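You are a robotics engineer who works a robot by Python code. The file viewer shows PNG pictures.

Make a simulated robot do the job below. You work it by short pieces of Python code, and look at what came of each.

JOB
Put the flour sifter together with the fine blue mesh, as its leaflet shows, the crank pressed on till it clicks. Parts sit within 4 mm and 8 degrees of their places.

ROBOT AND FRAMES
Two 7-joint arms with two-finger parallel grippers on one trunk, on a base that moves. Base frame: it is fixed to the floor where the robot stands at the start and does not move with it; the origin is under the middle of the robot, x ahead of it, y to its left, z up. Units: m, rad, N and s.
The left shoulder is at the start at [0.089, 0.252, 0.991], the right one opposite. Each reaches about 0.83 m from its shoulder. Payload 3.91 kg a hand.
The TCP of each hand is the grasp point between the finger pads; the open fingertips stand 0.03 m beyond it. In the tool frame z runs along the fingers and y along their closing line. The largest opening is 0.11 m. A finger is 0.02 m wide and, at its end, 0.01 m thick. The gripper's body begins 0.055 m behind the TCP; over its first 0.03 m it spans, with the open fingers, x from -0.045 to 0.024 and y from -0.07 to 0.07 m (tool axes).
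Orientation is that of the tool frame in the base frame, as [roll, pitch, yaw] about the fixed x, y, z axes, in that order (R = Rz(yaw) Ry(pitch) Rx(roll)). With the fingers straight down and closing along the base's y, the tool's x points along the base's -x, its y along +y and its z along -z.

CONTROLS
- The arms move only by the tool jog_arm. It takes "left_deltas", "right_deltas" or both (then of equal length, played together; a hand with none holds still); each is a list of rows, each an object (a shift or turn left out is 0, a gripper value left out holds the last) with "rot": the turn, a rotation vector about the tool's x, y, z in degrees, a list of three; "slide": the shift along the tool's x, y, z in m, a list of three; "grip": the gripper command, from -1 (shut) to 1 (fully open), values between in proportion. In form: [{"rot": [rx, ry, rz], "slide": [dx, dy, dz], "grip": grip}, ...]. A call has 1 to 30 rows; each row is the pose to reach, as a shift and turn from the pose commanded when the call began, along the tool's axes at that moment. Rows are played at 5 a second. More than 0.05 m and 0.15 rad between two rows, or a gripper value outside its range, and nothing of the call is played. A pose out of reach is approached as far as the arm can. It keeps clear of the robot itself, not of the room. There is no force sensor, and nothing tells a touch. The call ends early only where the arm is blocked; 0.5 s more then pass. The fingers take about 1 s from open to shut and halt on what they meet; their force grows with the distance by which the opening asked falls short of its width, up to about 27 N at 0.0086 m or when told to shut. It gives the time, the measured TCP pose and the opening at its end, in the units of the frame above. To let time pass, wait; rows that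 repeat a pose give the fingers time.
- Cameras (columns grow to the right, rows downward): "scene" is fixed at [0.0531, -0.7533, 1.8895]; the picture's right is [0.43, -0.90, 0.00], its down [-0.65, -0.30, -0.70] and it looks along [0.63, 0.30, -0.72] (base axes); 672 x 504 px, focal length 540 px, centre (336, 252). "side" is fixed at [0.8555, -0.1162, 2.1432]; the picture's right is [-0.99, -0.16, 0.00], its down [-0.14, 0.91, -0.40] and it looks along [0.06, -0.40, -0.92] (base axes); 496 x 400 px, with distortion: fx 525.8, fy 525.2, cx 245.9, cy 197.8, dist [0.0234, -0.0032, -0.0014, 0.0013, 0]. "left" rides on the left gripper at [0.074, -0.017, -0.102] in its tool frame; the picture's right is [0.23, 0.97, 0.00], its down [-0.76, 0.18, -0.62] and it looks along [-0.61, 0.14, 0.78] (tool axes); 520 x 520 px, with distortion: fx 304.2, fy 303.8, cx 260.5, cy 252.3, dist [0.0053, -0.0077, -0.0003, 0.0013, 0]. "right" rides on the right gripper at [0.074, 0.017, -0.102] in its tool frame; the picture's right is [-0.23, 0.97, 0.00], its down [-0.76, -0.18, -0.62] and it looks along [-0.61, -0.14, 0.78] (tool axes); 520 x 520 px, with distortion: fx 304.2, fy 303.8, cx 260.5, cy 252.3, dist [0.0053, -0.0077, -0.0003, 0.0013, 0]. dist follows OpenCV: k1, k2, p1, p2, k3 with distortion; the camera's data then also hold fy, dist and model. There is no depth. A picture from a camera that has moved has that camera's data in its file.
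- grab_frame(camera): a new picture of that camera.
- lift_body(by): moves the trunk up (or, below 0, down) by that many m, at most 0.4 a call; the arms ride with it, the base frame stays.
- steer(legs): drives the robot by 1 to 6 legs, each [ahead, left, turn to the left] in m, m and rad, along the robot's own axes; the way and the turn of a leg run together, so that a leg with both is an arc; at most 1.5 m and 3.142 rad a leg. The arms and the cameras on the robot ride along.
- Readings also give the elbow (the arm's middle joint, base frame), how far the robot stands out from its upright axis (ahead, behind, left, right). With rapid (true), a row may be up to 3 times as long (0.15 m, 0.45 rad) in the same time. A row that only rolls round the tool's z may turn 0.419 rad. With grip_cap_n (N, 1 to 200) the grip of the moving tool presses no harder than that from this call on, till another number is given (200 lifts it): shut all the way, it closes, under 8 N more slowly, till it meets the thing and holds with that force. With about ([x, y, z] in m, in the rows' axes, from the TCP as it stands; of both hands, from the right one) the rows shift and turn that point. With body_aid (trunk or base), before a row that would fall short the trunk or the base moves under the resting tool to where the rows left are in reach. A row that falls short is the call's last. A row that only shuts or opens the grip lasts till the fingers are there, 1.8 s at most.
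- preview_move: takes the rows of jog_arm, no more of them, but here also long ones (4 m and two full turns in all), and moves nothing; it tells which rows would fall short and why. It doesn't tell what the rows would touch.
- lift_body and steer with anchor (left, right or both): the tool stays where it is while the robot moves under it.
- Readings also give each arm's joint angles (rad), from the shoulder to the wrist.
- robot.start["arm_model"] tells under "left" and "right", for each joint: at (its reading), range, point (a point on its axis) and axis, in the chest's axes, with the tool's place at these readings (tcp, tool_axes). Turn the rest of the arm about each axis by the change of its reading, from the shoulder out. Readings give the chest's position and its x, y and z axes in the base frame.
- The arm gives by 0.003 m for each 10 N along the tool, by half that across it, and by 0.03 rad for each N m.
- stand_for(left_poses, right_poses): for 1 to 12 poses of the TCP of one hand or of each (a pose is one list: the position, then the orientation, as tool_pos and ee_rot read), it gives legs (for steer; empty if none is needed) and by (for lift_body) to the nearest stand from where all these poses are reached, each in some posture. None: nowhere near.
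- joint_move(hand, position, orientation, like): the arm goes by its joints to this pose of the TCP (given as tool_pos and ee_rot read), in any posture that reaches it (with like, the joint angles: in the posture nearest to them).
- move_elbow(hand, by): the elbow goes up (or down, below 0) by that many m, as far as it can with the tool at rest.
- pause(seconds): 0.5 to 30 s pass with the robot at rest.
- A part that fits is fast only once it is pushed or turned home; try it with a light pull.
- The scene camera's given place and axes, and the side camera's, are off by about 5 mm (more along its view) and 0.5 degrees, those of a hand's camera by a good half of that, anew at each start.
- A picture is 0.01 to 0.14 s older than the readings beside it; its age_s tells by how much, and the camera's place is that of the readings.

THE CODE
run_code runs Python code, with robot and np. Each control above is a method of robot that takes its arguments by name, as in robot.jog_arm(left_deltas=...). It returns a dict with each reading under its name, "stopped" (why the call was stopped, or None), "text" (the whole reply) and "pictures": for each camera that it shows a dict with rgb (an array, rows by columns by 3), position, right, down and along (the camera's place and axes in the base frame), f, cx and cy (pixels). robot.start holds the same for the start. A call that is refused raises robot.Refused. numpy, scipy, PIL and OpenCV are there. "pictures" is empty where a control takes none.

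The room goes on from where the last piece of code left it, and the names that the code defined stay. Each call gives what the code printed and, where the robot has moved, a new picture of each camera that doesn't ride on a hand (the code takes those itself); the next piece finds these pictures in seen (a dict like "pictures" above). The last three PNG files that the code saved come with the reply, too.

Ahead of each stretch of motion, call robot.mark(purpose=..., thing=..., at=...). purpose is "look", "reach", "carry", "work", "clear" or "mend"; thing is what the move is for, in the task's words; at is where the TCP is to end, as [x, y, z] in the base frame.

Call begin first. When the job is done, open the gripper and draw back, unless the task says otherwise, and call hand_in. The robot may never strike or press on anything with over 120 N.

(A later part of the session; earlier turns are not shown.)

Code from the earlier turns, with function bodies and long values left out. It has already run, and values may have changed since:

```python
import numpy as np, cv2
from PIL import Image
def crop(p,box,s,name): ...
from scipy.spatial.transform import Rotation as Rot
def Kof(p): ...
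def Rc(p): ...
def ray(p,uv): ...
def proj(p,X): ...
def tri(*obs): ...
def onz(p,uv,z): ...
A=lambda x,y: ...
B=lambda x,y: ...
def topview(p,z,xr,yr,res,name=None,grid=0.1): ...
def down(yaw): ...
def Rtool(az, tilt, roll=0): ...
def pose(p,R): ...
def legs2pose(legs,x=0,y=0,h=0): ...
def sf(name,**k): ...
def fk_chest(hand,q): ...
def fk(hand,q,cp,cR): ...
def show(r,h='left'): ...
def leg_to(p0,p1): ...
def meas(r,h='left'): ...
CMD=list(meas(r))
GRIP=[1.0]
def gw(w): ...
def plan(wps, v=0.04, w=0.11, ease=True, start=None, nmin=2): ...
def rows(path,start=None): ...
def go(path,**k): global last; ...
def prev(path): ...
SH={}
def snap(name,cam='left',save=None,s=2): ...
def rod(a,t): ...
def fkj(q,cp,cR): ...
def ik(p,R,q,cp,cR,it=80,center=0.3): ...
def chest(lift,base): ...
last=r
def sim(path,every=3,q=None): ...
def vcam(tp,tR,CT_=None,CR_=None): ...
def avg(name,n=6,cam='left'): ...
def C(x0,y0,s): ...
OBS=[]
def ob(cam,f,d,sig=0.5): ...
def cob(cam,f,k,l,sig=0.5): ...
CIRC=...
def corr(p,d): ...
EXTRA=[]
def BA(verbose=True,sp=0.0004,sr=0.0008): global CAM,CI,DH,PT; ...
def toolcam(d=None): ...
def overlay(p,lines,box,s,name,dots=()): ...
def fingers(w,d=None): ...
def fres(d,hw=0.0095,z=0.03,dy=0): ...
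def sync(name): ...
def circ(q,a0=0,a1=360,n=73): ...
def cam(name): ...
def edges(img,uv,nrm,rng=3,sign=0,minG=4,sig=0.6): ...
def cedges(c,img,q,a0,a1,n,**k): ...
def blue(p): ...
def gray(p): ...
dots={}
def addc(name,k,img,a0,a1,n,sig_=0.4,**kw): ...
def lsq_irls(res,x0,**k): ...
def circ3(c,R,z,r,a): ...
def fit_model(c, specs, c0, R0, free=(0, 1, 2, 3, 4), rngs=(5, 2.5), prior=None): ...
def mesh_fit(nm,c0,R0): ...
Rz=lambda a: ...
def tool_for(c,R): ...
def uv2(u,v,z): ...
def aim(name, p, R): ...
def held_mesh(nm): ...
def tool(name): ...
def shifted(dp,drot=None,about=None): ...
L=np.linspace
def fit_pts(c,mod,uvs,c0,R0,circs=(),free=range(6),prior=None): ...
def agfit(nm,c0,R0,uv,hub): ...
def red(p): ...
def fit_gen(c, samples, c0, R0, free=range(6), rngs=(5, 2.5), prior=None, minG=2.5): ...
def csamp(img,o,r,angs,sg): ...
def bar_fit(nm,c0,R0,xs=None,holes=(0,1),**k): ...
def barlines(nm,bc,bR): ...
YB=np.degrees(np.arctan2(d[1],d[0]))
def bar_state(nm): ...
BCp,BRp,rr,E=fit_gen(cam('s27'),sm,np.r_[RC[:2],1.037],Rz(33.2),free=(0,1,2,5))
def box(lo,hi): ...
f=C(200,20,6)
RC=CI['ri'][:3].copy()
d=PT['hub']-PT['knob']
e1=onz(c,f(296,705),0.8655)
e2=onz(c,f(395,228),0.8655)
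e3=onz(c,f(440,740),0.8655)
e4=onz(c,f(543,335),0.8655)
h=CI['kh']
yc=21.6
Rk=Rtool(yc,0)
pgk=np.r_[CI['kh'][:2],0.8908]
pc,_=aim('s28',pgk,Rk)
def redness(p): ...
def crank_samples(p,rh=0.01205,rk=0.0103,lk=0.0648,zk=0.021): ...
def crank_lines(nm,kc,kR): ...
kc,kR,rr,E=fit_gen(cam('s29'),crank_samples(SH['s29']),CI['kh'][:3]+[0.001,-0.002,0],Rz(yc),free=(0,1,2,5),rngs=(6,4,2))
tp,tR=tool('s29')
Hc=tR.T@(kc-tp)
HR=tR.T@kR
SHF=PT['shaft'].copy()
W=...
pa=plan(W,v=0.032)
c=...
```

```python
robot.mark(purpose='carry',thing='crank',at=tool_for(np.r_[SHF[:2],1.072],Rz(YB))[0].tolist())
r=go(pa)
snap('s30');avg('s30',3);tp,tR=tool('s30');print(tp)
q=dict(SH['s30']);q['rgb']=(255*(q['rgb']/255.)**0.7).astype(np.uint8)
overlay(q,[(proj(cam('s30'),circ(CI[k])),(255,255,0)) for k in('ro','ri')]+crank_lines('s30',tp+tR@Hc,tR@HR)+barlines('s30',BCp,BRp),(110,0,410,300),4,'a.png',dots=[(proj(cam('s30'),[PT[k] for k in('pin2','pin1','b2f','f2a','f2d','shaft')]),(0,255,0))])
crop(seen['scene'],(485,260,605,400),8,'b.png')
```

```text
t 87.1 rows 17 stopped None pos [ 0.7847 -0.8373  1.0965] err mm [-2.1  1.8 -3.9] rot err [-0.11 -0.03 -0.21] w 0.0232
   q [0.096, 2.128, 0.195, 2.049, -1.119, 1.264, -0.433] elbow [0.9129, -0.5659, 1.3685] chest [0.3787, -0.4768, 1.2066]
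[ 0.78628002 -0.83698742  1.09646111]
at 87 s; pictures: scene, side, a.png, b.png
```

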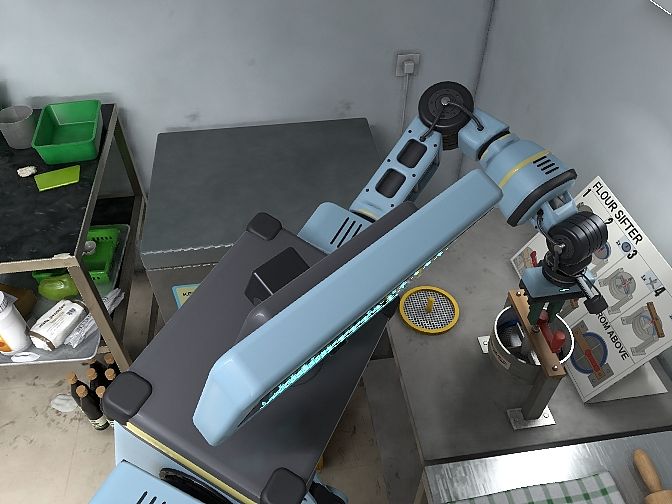

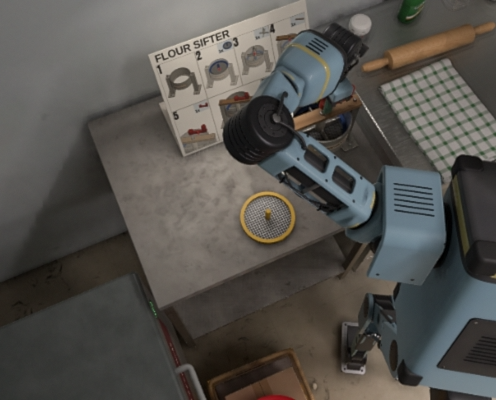

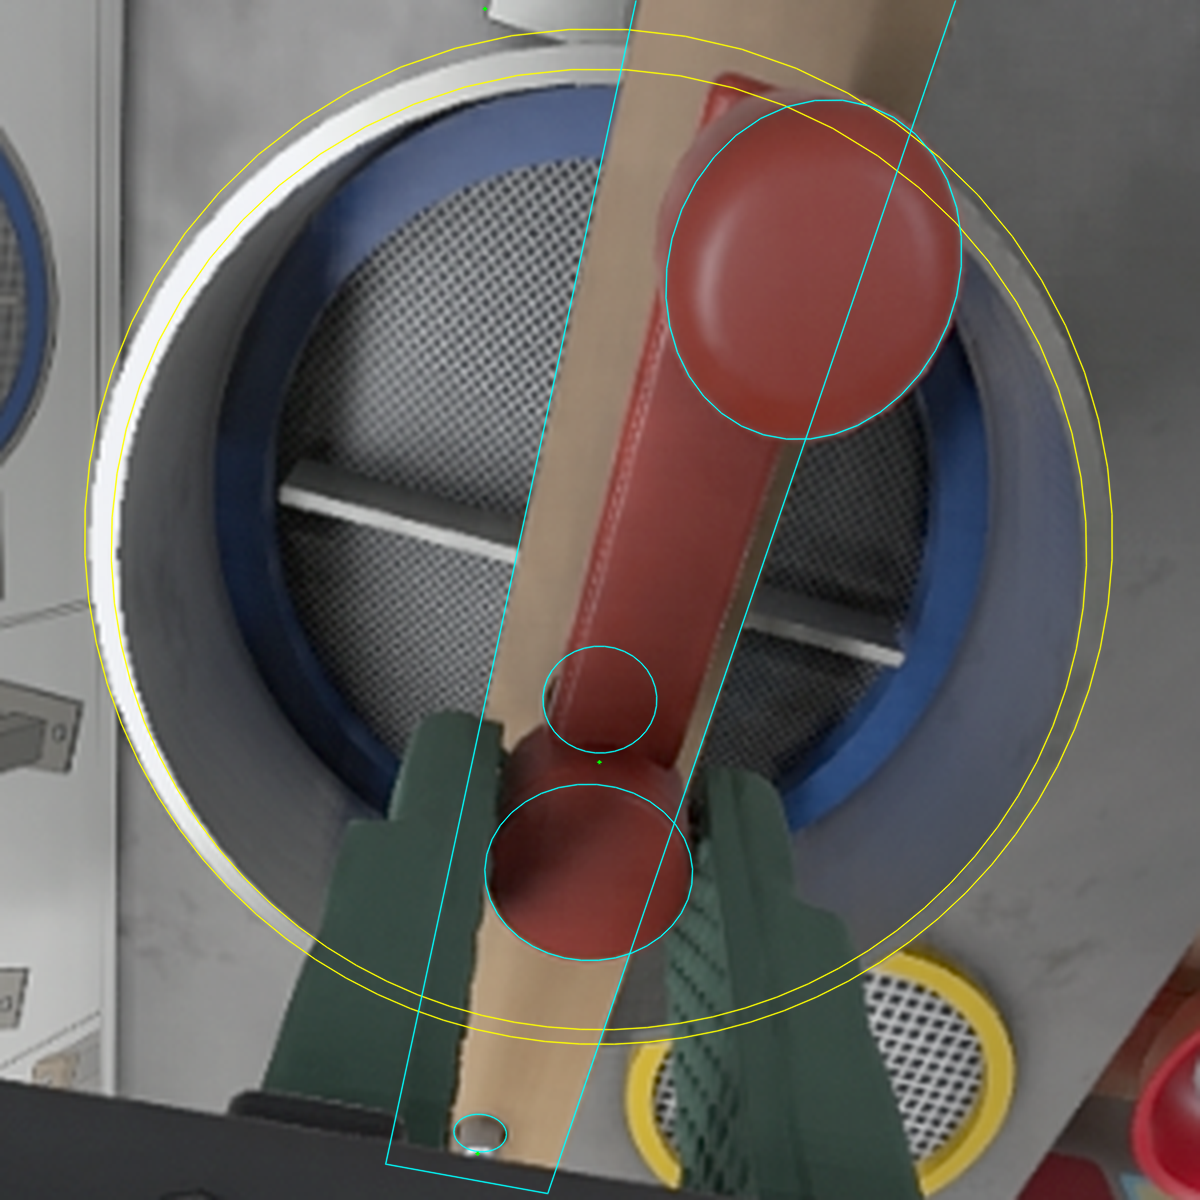

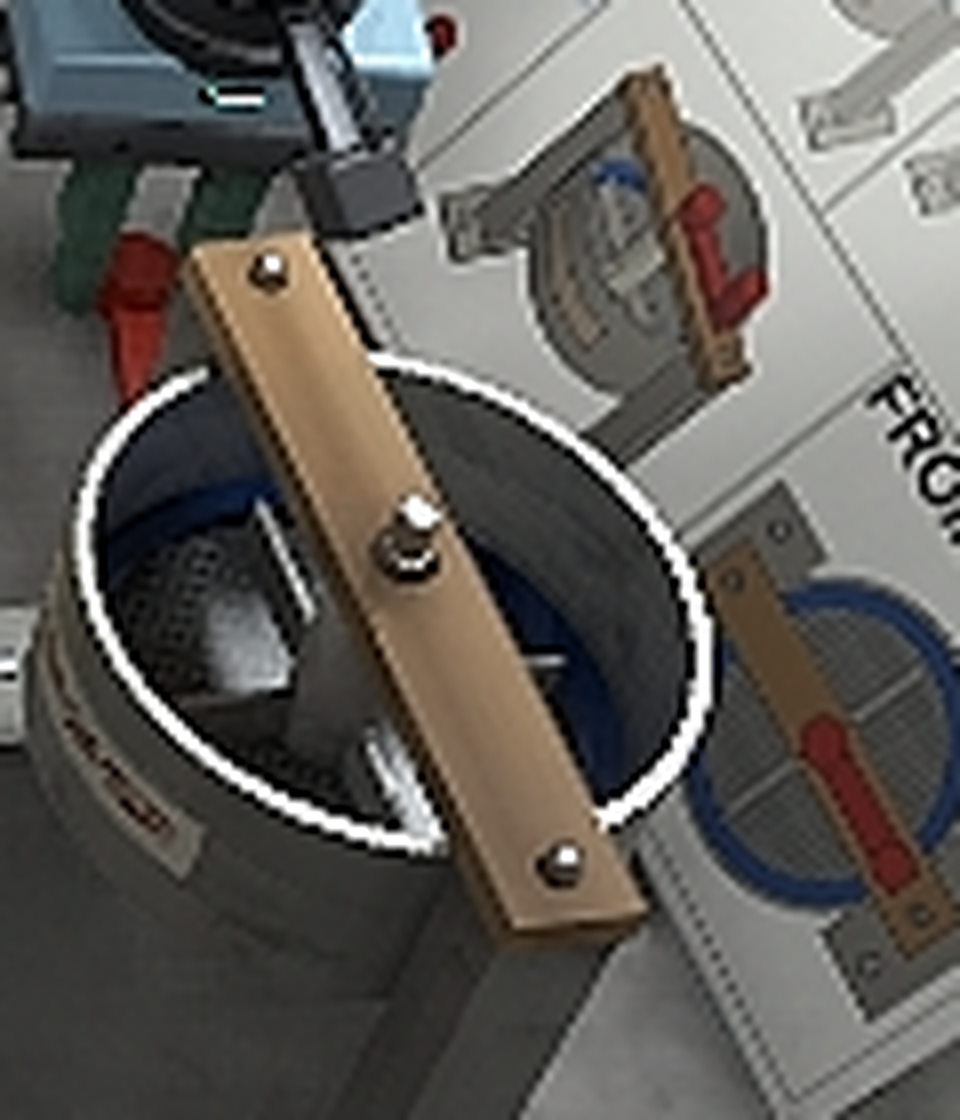

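```python
f=C(110,0,4)
ob('s27',f,{'bt1':(297,512),'bt2':(887,628)},0.5);ob('s30',f,{'bt1':(279,490),'bt2':(904,659),'f2d':(488,17)},0.5)
EXTRA[3:]=[lambda P,Q,cs,d:[(P['bt1'][2]-0.9828)/0.001,(P['bt2'][2]-0.9828)/0.001]]
def ringobs(nm,rng=5):
    g=gray(SH[nm])
    addc(nm,'ro',g,-135,-15,11,sign=-1,rng=rng,minG=8);addc(nm,'ri',g,-135,-15,11,sign=1,rng=rng,minG=8)
    BA(verbose=False,sp=0.0008,sr=0.002)
    addc(nm,'ro',g,85,175,8,rng=2,minG=1.5,sig_=0.6);addc(nm,'ri',g,85,175,8,rng=2,minG=1.5,sig_=0.6);addc(nm,'ri',g,40,55,3,rng=2,minG=3,sig_=0.6)
    BA(verbose=False,sp=0.0008,sr=0.002)
ringobs('s30');RC=CI['ri'][:3].copy();SHF=PT['shaft'].copy()
tp,tR=tool('s30');kc=tp+tR@Hc;kR=tR@HR;kb=kc-0.017*kR[:,2];print(tp,SH['s30']['tp'],RC,SHF,'hub bottom',kb,((kb-SHF)*1e3).round(1),kR[:,2],np.degrees(np.arctan2(kR[1,0],kR[0,0])))
kc2,kR2,rr,E=fit_gen(cam('s30'),crank_samples(SH['s30']),kc,kR,rngs=(3,2),prior=[.003,.003,.003,.005,.005,.05]);print(kc2-kc,kR2[:,2])
q=dict(SH['s30']);q['rgb']=(255*(q['rgb']/255.)**0.7).astype(np.uint8)
overlay(q,[(proj(cam('s30'),circ(CI[k])),(255,255,0)) for k in('ro','ri')]+crank_lines('s30',kc,kR)+barlines('s30',BCp,BRp),(110,0,410,300),4,'a.png',dots=[(proj(cam('s30'),[PT[k] for k in('pin1','f2d','shaft','bt1','bt2')]),(0,255,0)),(dots['s30'],(255,0,0))])
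```

```text
[ 0.78559777 -0.83791271  1.09754964] [ 0.7847 -0.8373  1.0965] [ 0.78440922 -0.83758724  1.02532305] [ 0.78430439 -0.83697772  1.05560345] hub bottom [ 0.785134   -0.83794536  1.06614548] [ 0.8 -1.  10.5] [-1.99985145e-03  9.46433955e-04  9.99997552e-01] 33.06054186917593
[ 0.00025494 -0.00037062  0.00021544] [ 0.00112713 -0.00174028  0.99999785]
at 87 s; pictures: a.png
```

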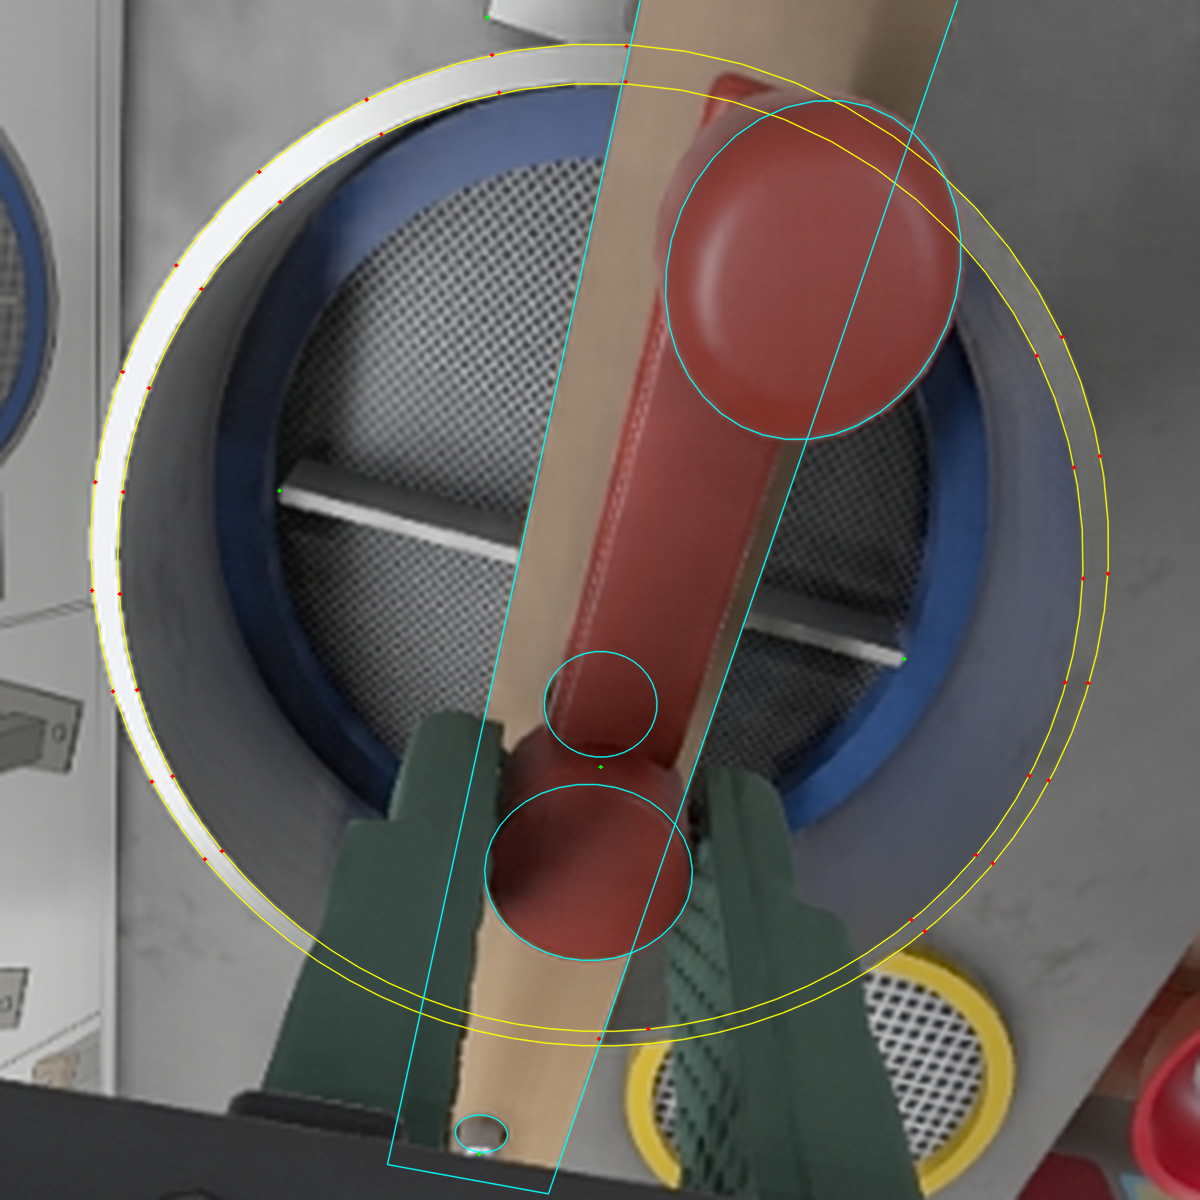

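```python
r=go([(*shifted([-0.0011*k,0.0009*k,z]),-1.0) for k,z in((0.6,-0.003),(1,-0.0065),(1,-0.0085))])
def crank_state(nm,bt=None):
    snap(nm);avg(nm,3)
    # blade tips by template from s30
    g0=gray(SH['s30']).astype('f');g1=gray(SH[nm]).astype('f')
    for k in('bt1','bt2'):
        u0=[o[2] for o in OBS if o[0]=='s30' and o[1]==k][0];u1=proj(cam(nm),PT[k])[0]
        T=cv2.getRectSubPix(g0,(11,9),tuple(map(float,u0)));Wn=cv2.getRectSubPix(g1,(27,25),tuple(map(float,u1)))
        M=cv2.matchTemplate(cv2.resize(Wn,None,fx=4,fy=4,interpolation=cv2.INTER_CUBIC),cv2.resize(T,None,fx=4,fy=4,interpolation=cv2.INTER_CUBIC),cv2.TM_CCOEFF_NORMED);_,mx,_,loc=cv2.minMaxLoc(M)
        uv=u1+np.array(loc)/4-8
        if bt is None and mx>0.8: OBS.append((nm,k,tuple(uv),0.7))
        print(k,uv.round(2),round(mx,2))
    ringobs(nm,6)
    tp,tR=tool(nm);kc=tp+tR@Hc;kR=tR@HR
    kc2,kR2,rr,E=fit_gen(cam(nm),crank_samples(SH[nm]),kc,kR,rngs=(5,3,2),prior=[.005,.005,.005,.01,.01,.05])
    kb=kc-0.017*kR[:,2];print('tool',tp.round(4),SH[nm]['tp'],'hub top',kc.round(4),'bottom-shaft mm',((kb-PT['shaft'])*1e3).round(1),'axis',kR[:,2].round(4),'slip mm',((kc2-kc)*1e3).round(1),kR2[:,2].round(4),'yaw',np.degrees(np.arctan2(kR2[1,0],kR2[0,0])).round(1))
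    q=dict(SH[nm]);q['rgb']=(255*(q['rgb']/255.)**0.7).astype(np.uint8)
    overlay(q,[(proj(cam(nm),circ(CI[k])),(255,255,0)) for k in('ro','ri')]+crank_lines(nm,kc,kR)+barlines(nm,BCp,BRp),(100,0,420,300),3.8,'a.png',dots=[(proj(cam(nm),[PT[k] for k in('pin1','f2d','shaft','bt1','bt2')]),(0,255,0)),(dots[nm],(255,0,0))])
    return kc,kR,kc2,kR2
kc,kR,_,_=crank_state('s31')
```

```text
t 88.0 rows 3 stopped None pos [ 0.7842 -0.836   1.0897] err mm [-1.5  2.2 -2.2] rot err [-0.11 -0.03 -0.27] w 0.0232
   q [0.086, 2.124, 0.188, 2.063, -1.134, 1.246, -0.422] elbow [0.9102, -0.5697, 1.3676] chest [0.3787, -0.4768, 1.2066]
bt1 [173.67 124.77] 0.99
bt2 [334.73 167.67] 0.99
tool [ 0.7844 -0.836   1.0893] [ 0.7842 -0.836   1.0897] hub top [ 0.7839 -0.836   1.0749] bottom-shaft mm [-0.3  0.9  2.3] axis [-0.0035  0.001   1.    ] slip mm [ 0.2 -0.6  0.4] [ 0.0044 -0.005   1.    ] yaw 32.4
at 88 s; pictures: scene, side, a.png
```

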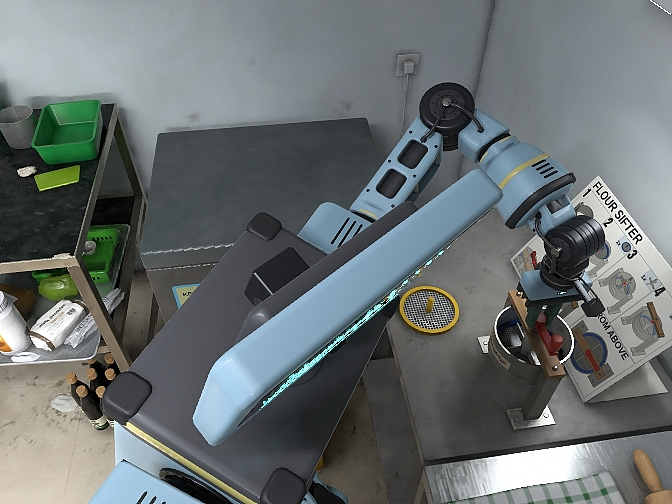

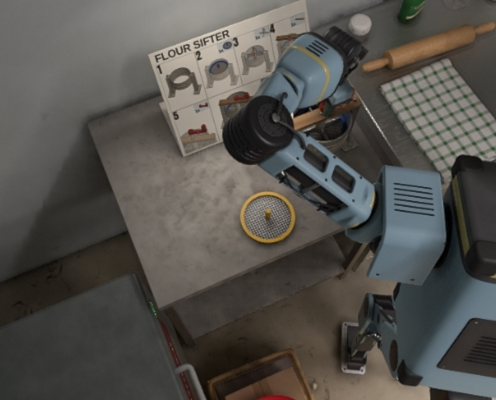

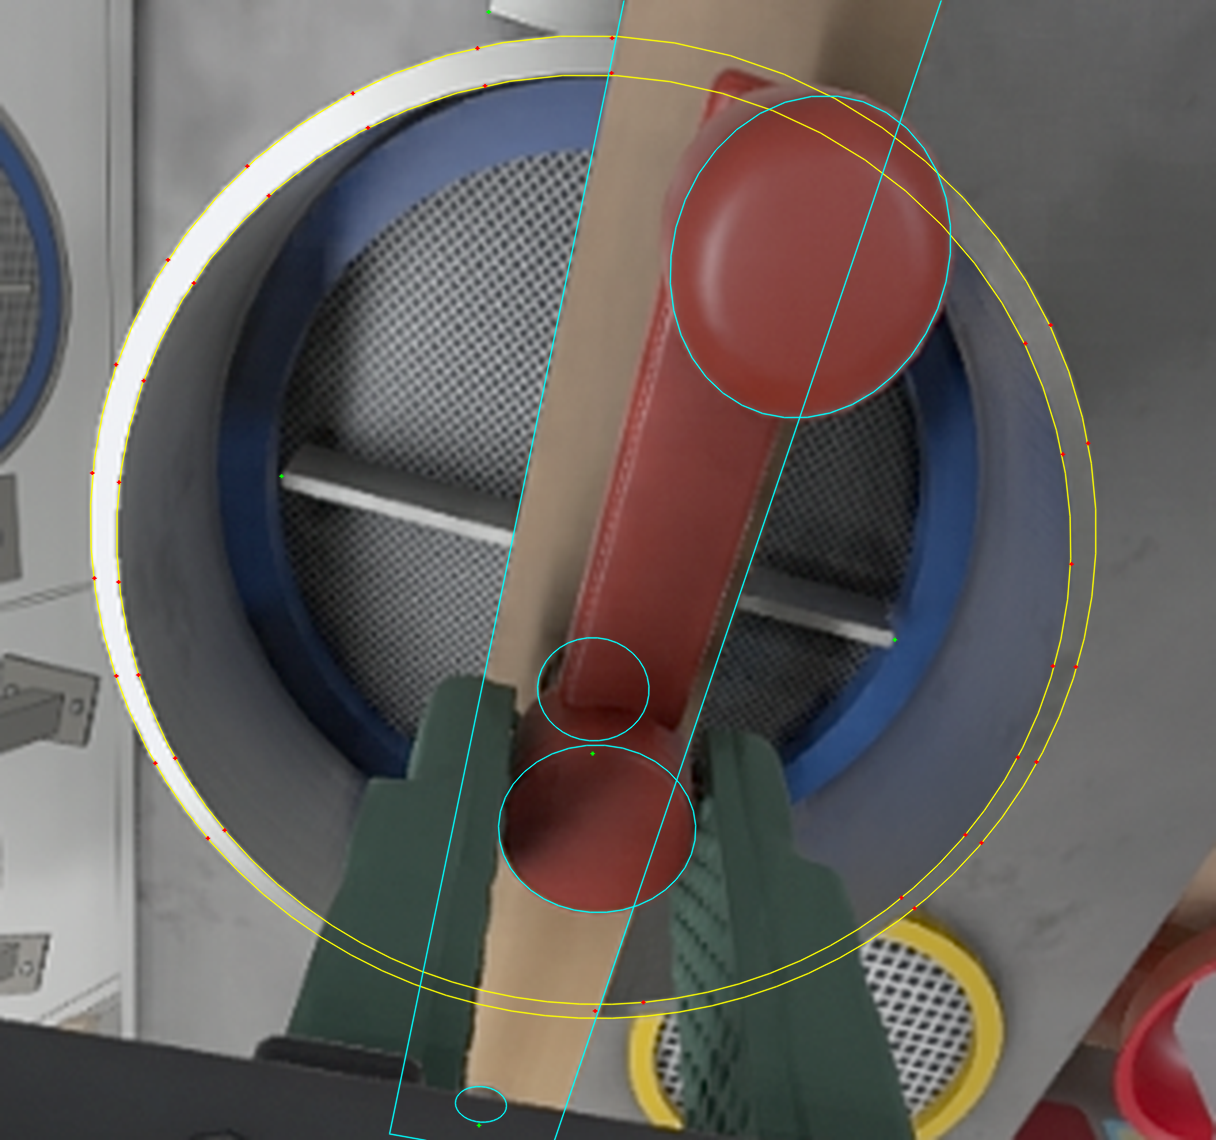

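```python
robot.mark(purpose='work',thing='crank',at=[0.7845,-0.837,1.073])
Z0=CMD[0][2]
r=go([(*shifted([0.0002,-0.0007,z]),-1.0) for z in(-0.002,-0.005,-0.009,-0.013,-0.016)])
kc,kR,_,_=crank_state('s32')
```

```text
t 89.5 rows 5 stopped None pos [ 0.7835 -0.8359  1.074 ] err mm [-2.4  3.  -1.9] rot err [-0.27 -0.01 -0.21] w 0.0232
   q [0.056, 2.117, 0.178, 2.073, -1.164, 1.21, -0.408] elbow [0.9109, -0.57, 1.3623] chest [0.3786, -0.4766, 1.2065]
bt1 [168.65 130.29] 0.99
bt2 [338.98 178.25] 0.99
tool [ 0.7842 -0.8363  1.0743] [ 0.7835 -0.8359  1.074 ] hub top [ 0.7837 -0.8363  1.0599] bottom-shaft mm [ -0.5   0.5 -12.8] axis [-0.0033  0.0022  1.    ] slip mm [-0.2 -0.9  1.6] [-0.0494 -0.0466  0.9977] yaw 31.4
at 90 s; pictures: scene, side, a.png
```

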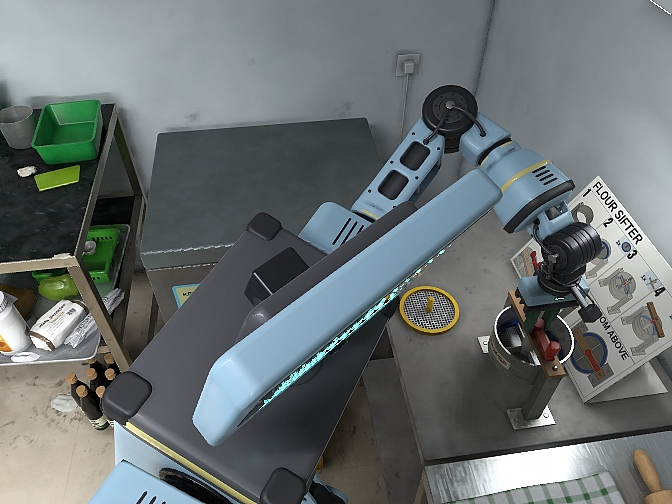

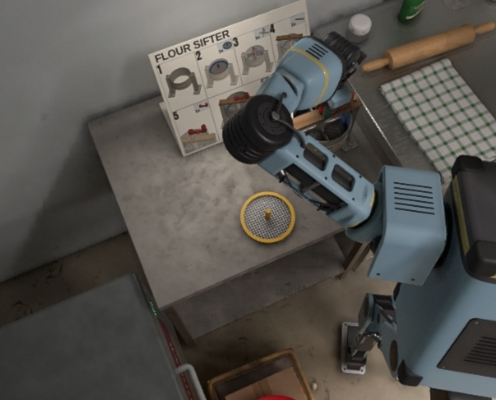

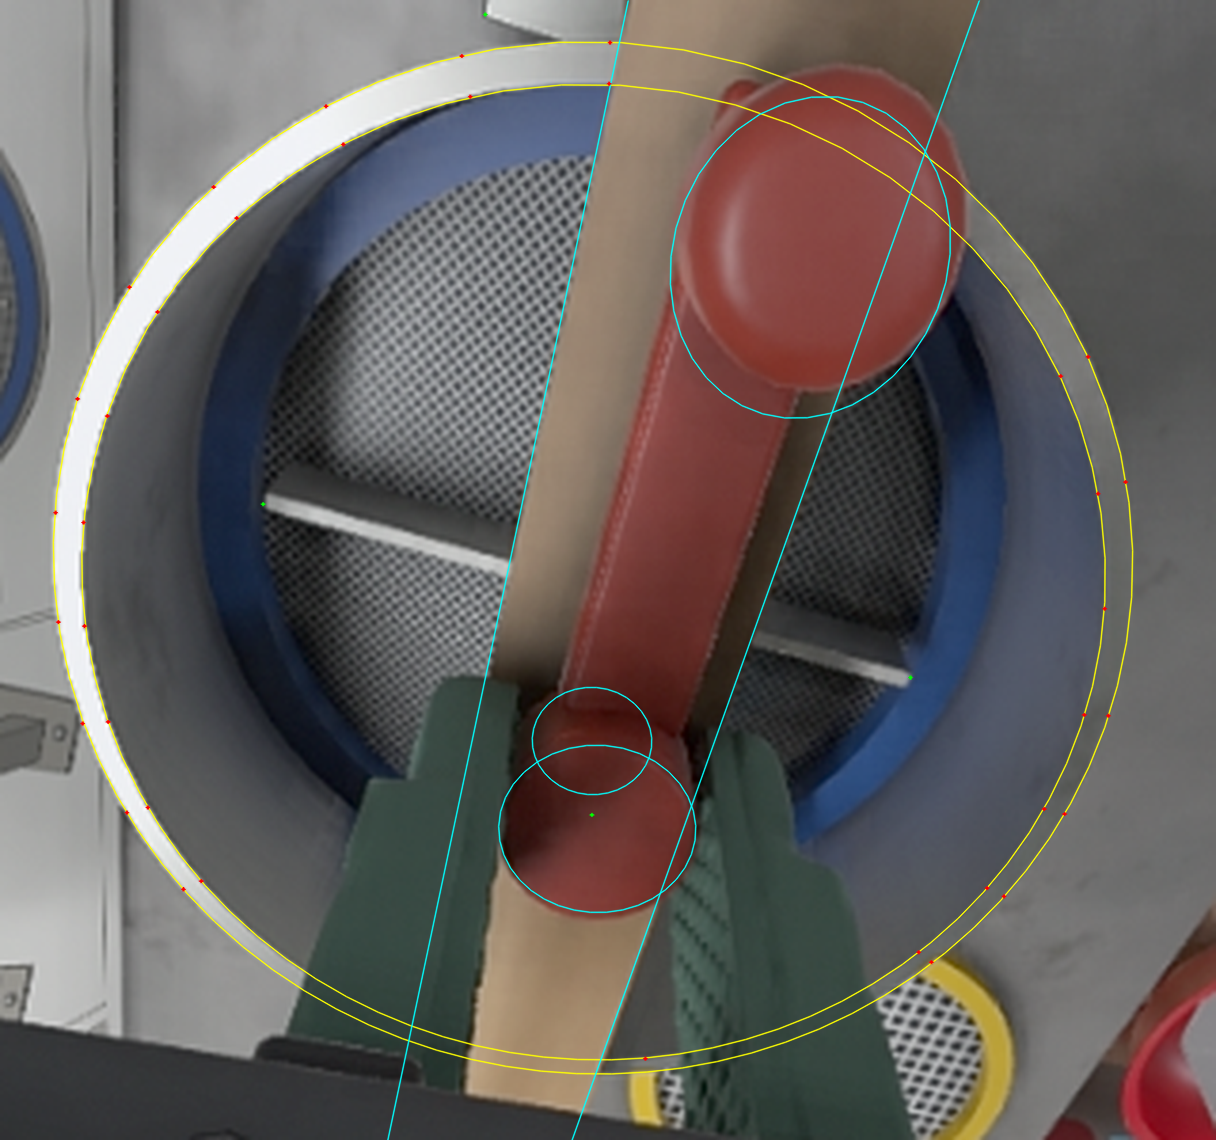

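```python
print(last['text'])
s_=robot.grab_frame(camera='scene')['pictures']['scene'];crop(s_,(505,285,585,385),11,'b.png')
a=np.hstack([np.array(Image.fromarray((255*(SH[k]['rgb']/255.)**0.7).astype(np.uint8)).crop((205,0,365,260)).resize((640,1040),Image.LANCZOS)) for k in('s31','s32')]);Image.fromarray(a).save('c.png')
for nm in('s29','s31','s32'):
    tp,tR=tool(nm);k0=tp+tR@Hc;R0=tR@HR
    if nm=='s32':k0,R0=_,None
    if nm=='s32':
        k0=tp+tR@Hc+[-0.0002,-0.0009,0.0016];R0=Rot.from_rotvec([0.0466,-0.0494,0]).as_matrix()@Rz(31.4)
    k2,R2,rr,E=fit_gen(cam(nm),crank_samples(SH[nm]),k0,R0,rngs=(3,2,2),prior=[.02,.02,.02,.02,.2,.2])
    print(nm,k2.round(4),(tR.T@(k2-tp)*1e3).round(1),Rot.from_matrix(HR.T@tR.T@R2).as_rotvec(degrees=True).round(1),rr.std().round(2),len(rr))
overlay(SH['s32'],crank_lines('s32',k2,R2),(190,0,390,270),4,'a.png',dots=[(E,(255,255,0))])
```

```text
time: 89.5
left_tool_pos: [0.7835, -0.8359, 1.074]
left_ee_rot: [-3.137, 0.001, -2.535]
left_gripper_width: 0.0232
left_joint angles: [0.056, 2.117, 0.178, 2.073, -1.164, 1.21, -0.408]
left_elbow: [0.9109, -0.57, 1.3623]
right_tool_pos: [0.0222, -0.7567, 1.3421]
right_ee_rot: [3.141, 0.001, 1.571]
right_gripper_width: 0.1101
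right_joint angles: [0.283, 2.155, 0.764, 1.845, -0.759, 1.943, -2.449]
right_elbow: [-0.1398, -0.5285, 1.3992]
left joints allow a turn about the tool's z of: [2.618, -3.665]
trunk travel left (down, up): [-0.457, 0.058]
robot x, y, heading: [0.3819, -0.4527, -1.568]
stands out: [0.466, 0.28, 0.614, 0.598]
chest position: [0.3786, -0.4766, 1.2065]
chest axes: [[0.0004, -0.9426, -0.334], [1.0, 0.0004, 0.0001], [0.0, -0.334, 0.9426]]
s29 [ 1.002  -0.7593  0.8753] [-0.3  0.5 15.7] [-0.9 -2.  -0.5] 0.38 37
s31 [ 0.784  -0.8364  1.0753] [ 0.6 -0.2 14. ] [ 0.4  0.2 -0.5] 0.42 34
s32 [ 0.7835 -0.8372  1.0615] [ 1.1 -0.3 12.8] [ 1.1 -3.7 -1.8] 0.48 35
at 90 s; pictures: b.png, c.png, a.png
```

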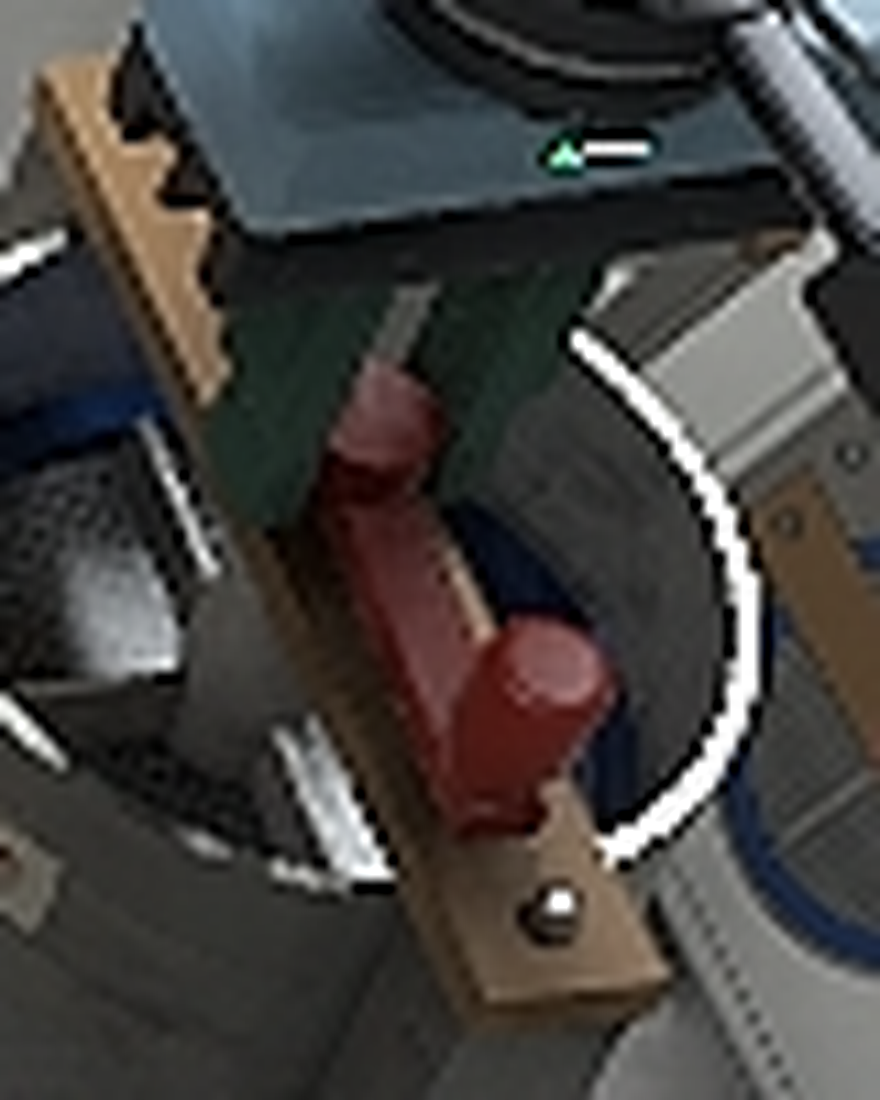

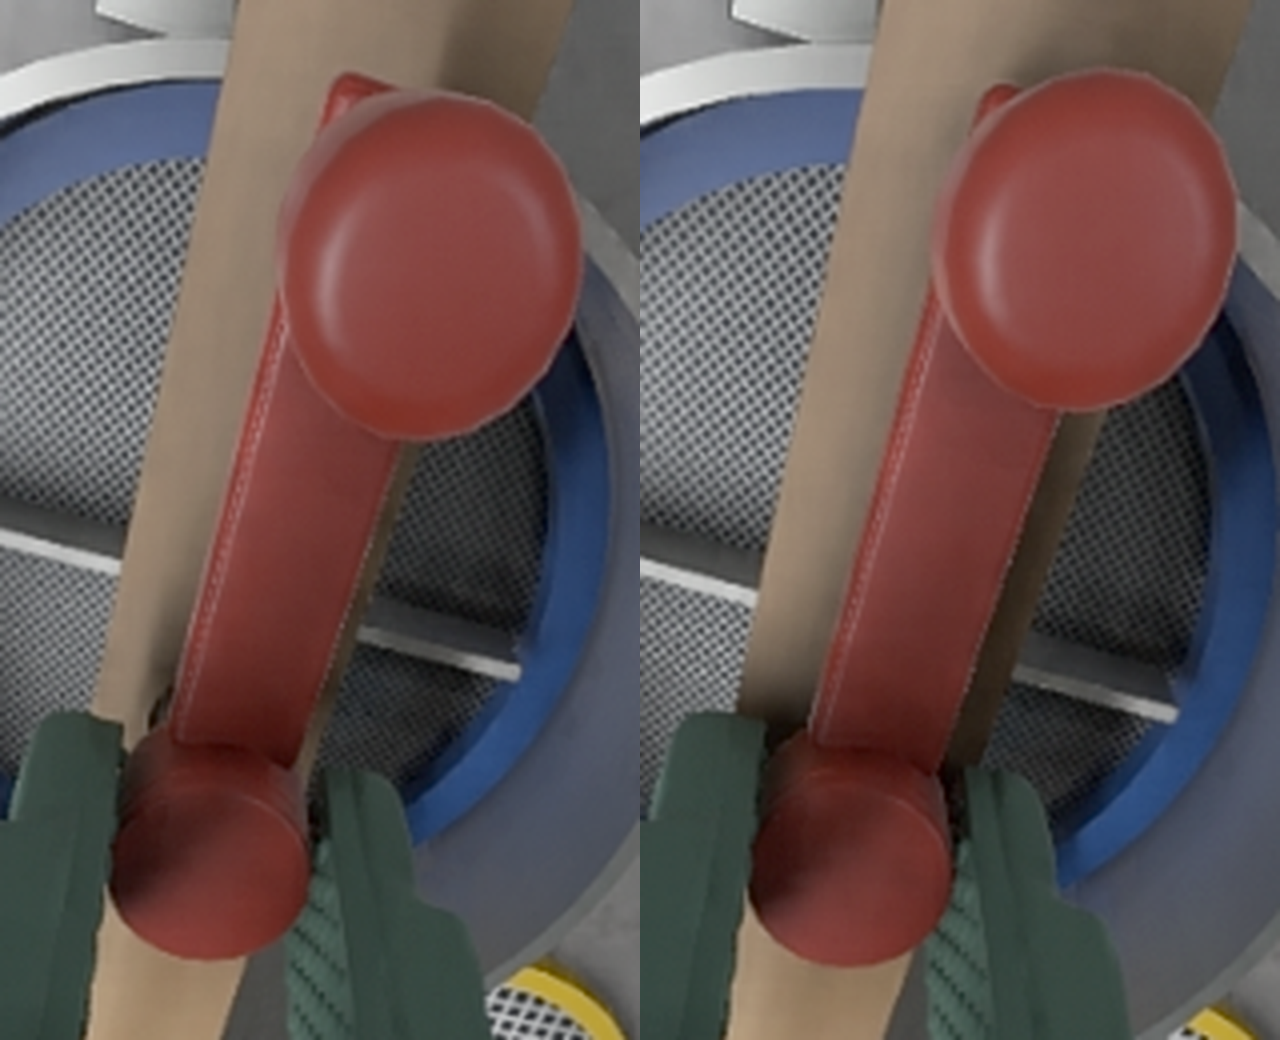

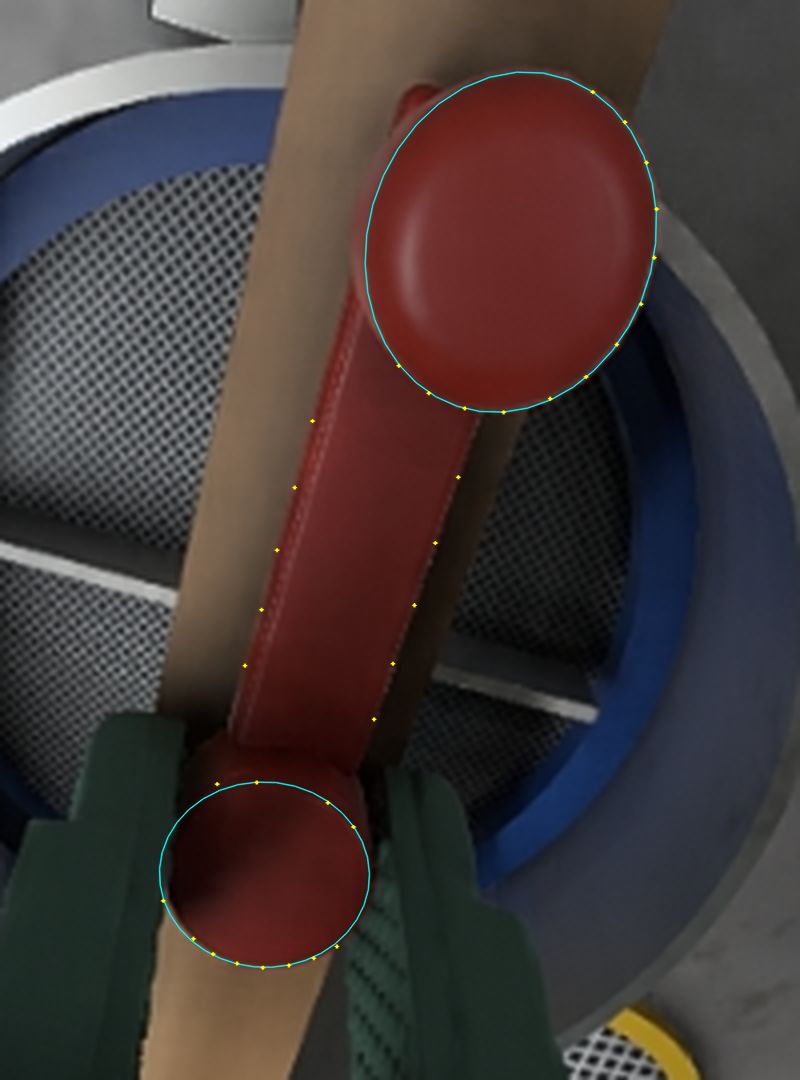

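```python
robot.mark(purpose='work',thing='crank',at=[0.7842,-0.8368,1.070])
r=go([(*shifted([0.0002,-0.0004,z]),-1.0) for z in(-0.002,-0.004)])
kc,kR,_,_=crank_state('s33')
def crank_fit(nm,k0,R0):
    tp,tR=tool(nm);k2,R2,rr,E=fit_gen(cam(nm),crank_samples(SH[nm]),k0,R0,rngs=(6,3,2),prior=[.02,.02,.02,.02,.2,.2])
    print(nm,k2.round(4),'in hand',(tR.T@(k2-tp)*1e3).round(1),Rot.from_matrix(HR.T@tR.T@R2).as_rotvec(degrees=True).round(1),'axis',R2[:,2].round(3),rr.std().round(2),len(rr));return k2,R2
tp,tR=tool('s33');t2,tR2=tool('s32');k3,R3=crank_fit('s33',tp+tR@tR2.T@(k2-t2),R2)
a=np.hstack([np.array(Image.fromarray((255*(SH[k]['rgb']/255.)**0.7).astype(np.uint8)).crop((205,0,365,260)).resize((640,1040),Image.LANCZOS)) for k in('s32','s33')]);Image.fromarray(a).save('c.png')
```

```text
t 90.2 rows 2 stopped None pos [ 0.7839 -0.8361  1.0721] err mm [-2.2  3.2  0.2] rot err [-0.18  0.06 -0.16] w 0.0232
   q [0.049, 2.115, 0.18, 2.072, -1.168, 1.204, -0.408] elbow [0.9158, -0.5748, 1.3607] chest [0.3785, -0.4762, 1.2068]
bt1 [169.01 131.85] 0.99
bt2 [339.71 179.61] 0.99
tool [ 0.7844 -0.8369  1.0732] [ 0.7839 -0.8361  1.0721] hub top [ 0.7839 -0.837   1.0588] bottom-shaft mm [ -0.5  -0.3 -14. ] axis [0.0026 0.0053 1.    ] slip mm [-0.1 -0.8  1.7] [-0.0323 -0.0369  0.9988] yaw 31.2
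s33 [ 0.7838 -0.8378  1.0604] in hand [ 1.  -0.3 12.7] [ 1.  -3.  -1.9] axis [-0.033 -0.038  0.999] 0.51 36
at 90 s; pictures: scene, side, a.png, c.png
```

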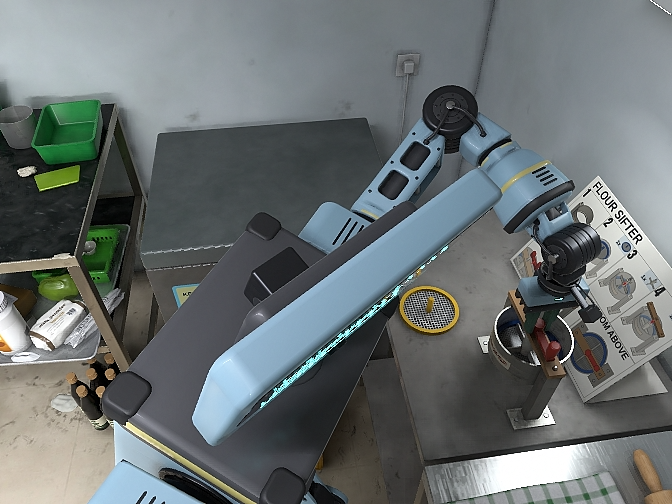

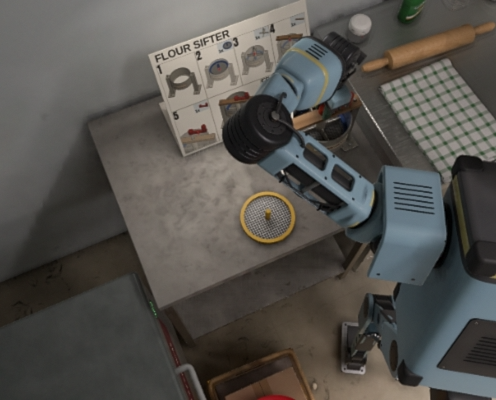

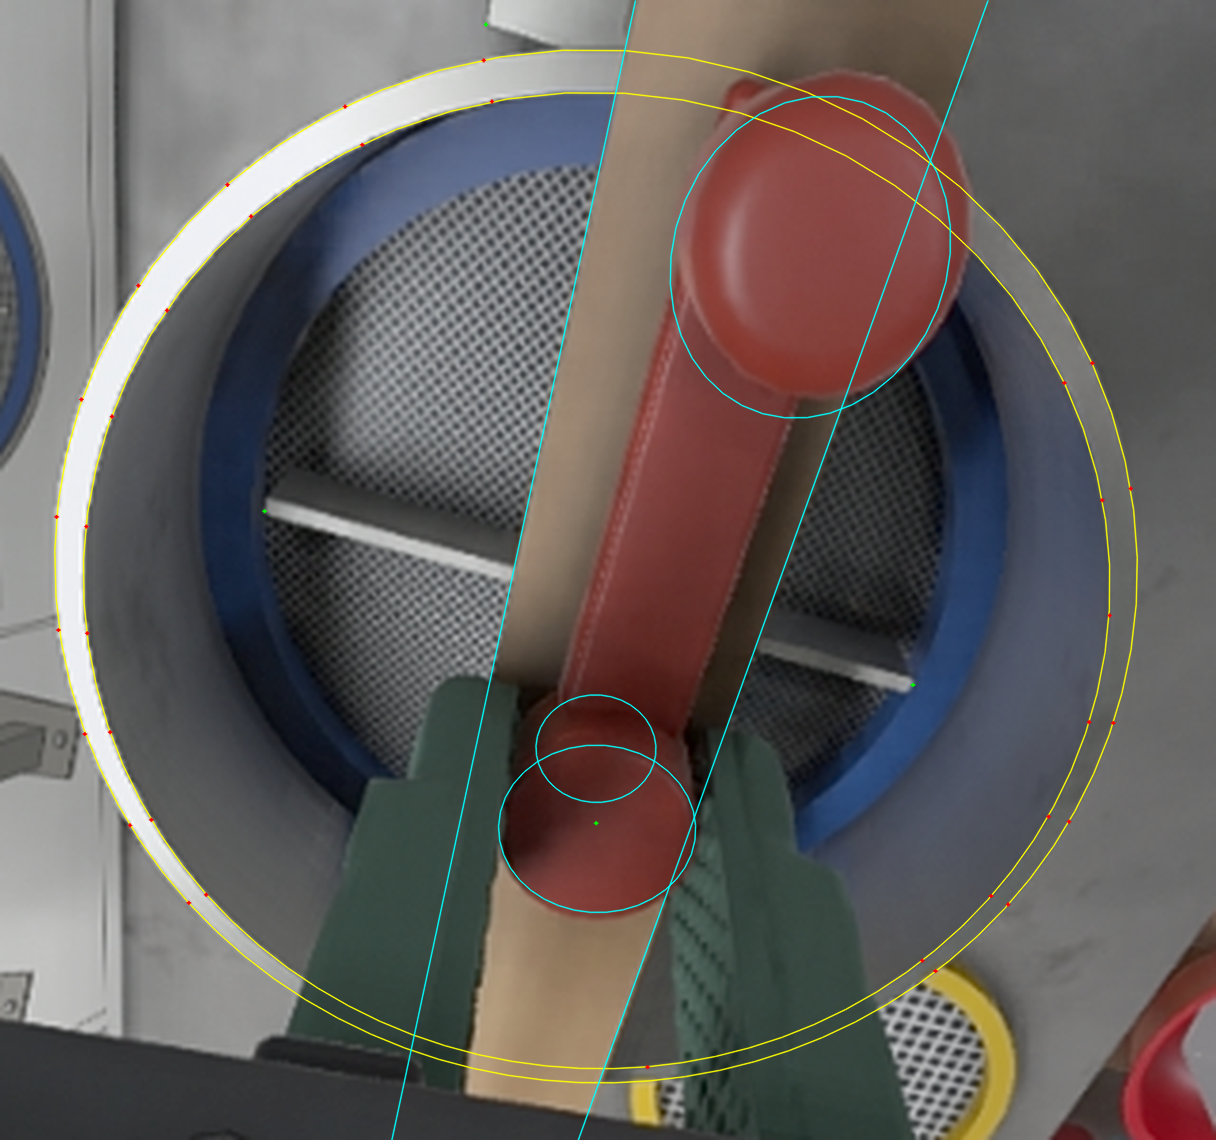

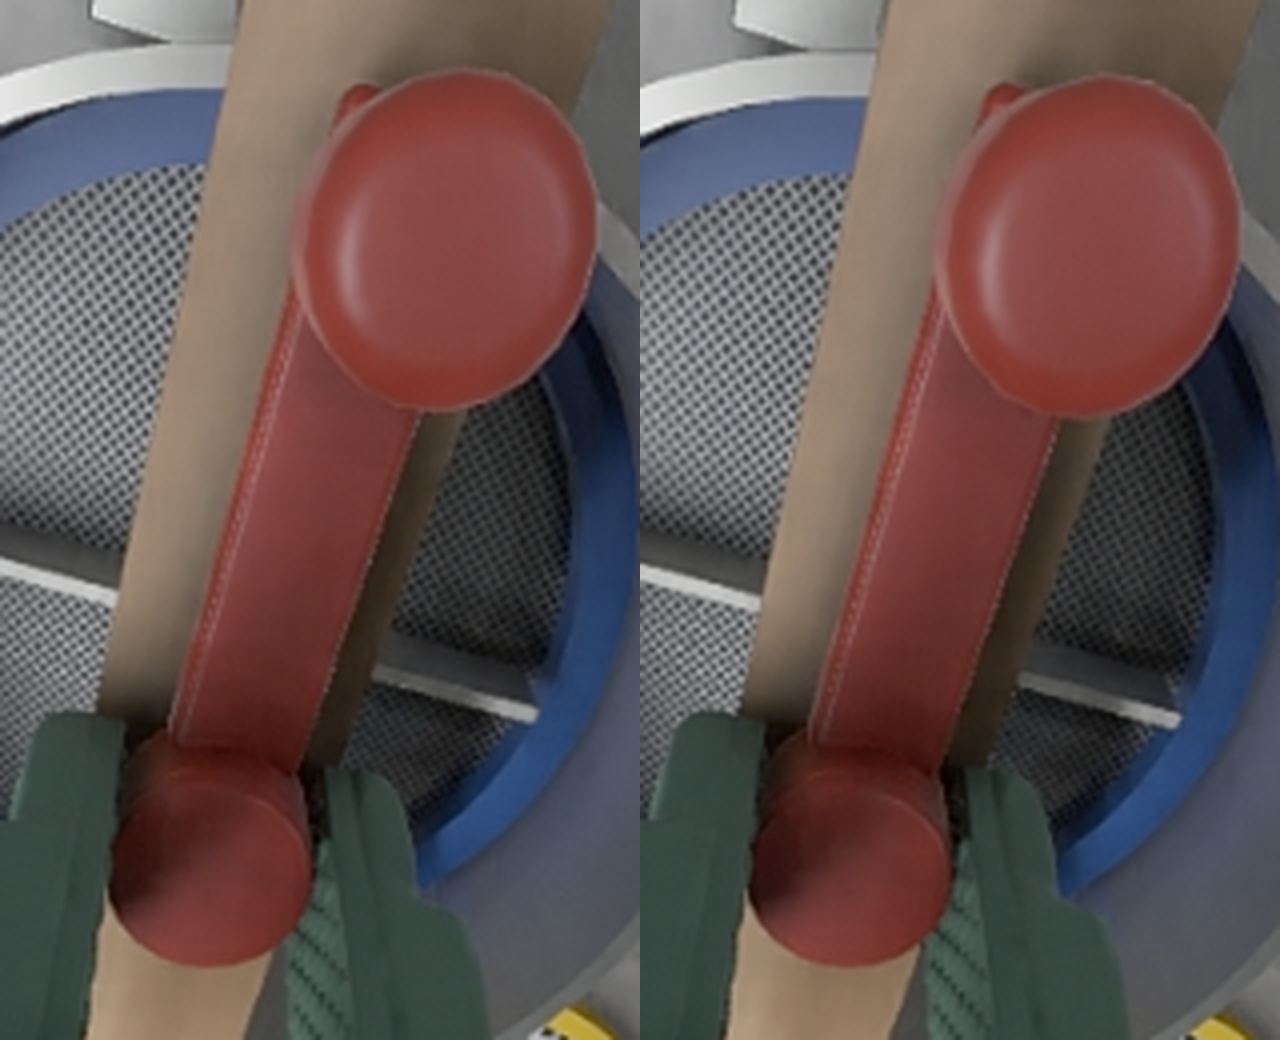

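```python
r=go([(*shifted([0,0,z]),-1.0) for z in(-0.0025,-0.005,-0.007)])
kc,kR,_,_=crank_state('s34')
tp,tR=tool('s34');t2,tR2=tool('s33');k4,R4=crank_fit('s34',tp+tR@tR2.T@(k3-t2),R3)
a=np.hstack([np.array(Image.fromarray((255*(SH[k]['rgb']/255.)**0.7).astype(np.uint8)).crop((205,0,365,260)).resize((640,1040),Image.LANCZOS)) for k in('s33','s34')]);Image.fromarray(a).save('c.png')
```

```text
t 91.1 rows 3 stopped None pos [ 0.7835 -0.8371  1.07  ] err mm [-2.6  2.2  5.1] rot err [-0.3  -0.17 -0.1 ] w 0.0234
   q [0.04, 2.119, 0.182, 2.07, -1.173, 1.197, -0.403] elbow [0.9127, -0.5756, 1.3621] chest [0.3788, -0.4738, 1.2074]
bt1 [168.82 132.22] 0.99
bt2 [340.41 180.8 ] 0.99
tool [ 0.7838 -0.8371  1.0716] [ 0.7835 -0.8371  1.07  ] hub top [ 0.7833 -0.8372  1.0572] bottom-shaft mm [ -0.8  -0.4 -15.6] axis [-0.0069  0.0048  1.    ] slip mm [ 0.3 -0.4  3. ] [-0.0207 -0.0216  0.9996] yaw 31.4
s34 [ 0.7837 -0.8376  1.0603] in hand [ 0.4 -0.2 11.3] [ 1.  -1.5 -2. ] axis [-0.02  -0.023  1.   ] 0.4 35
at 91 s; pictures: scene, side, a.png, c.png
```

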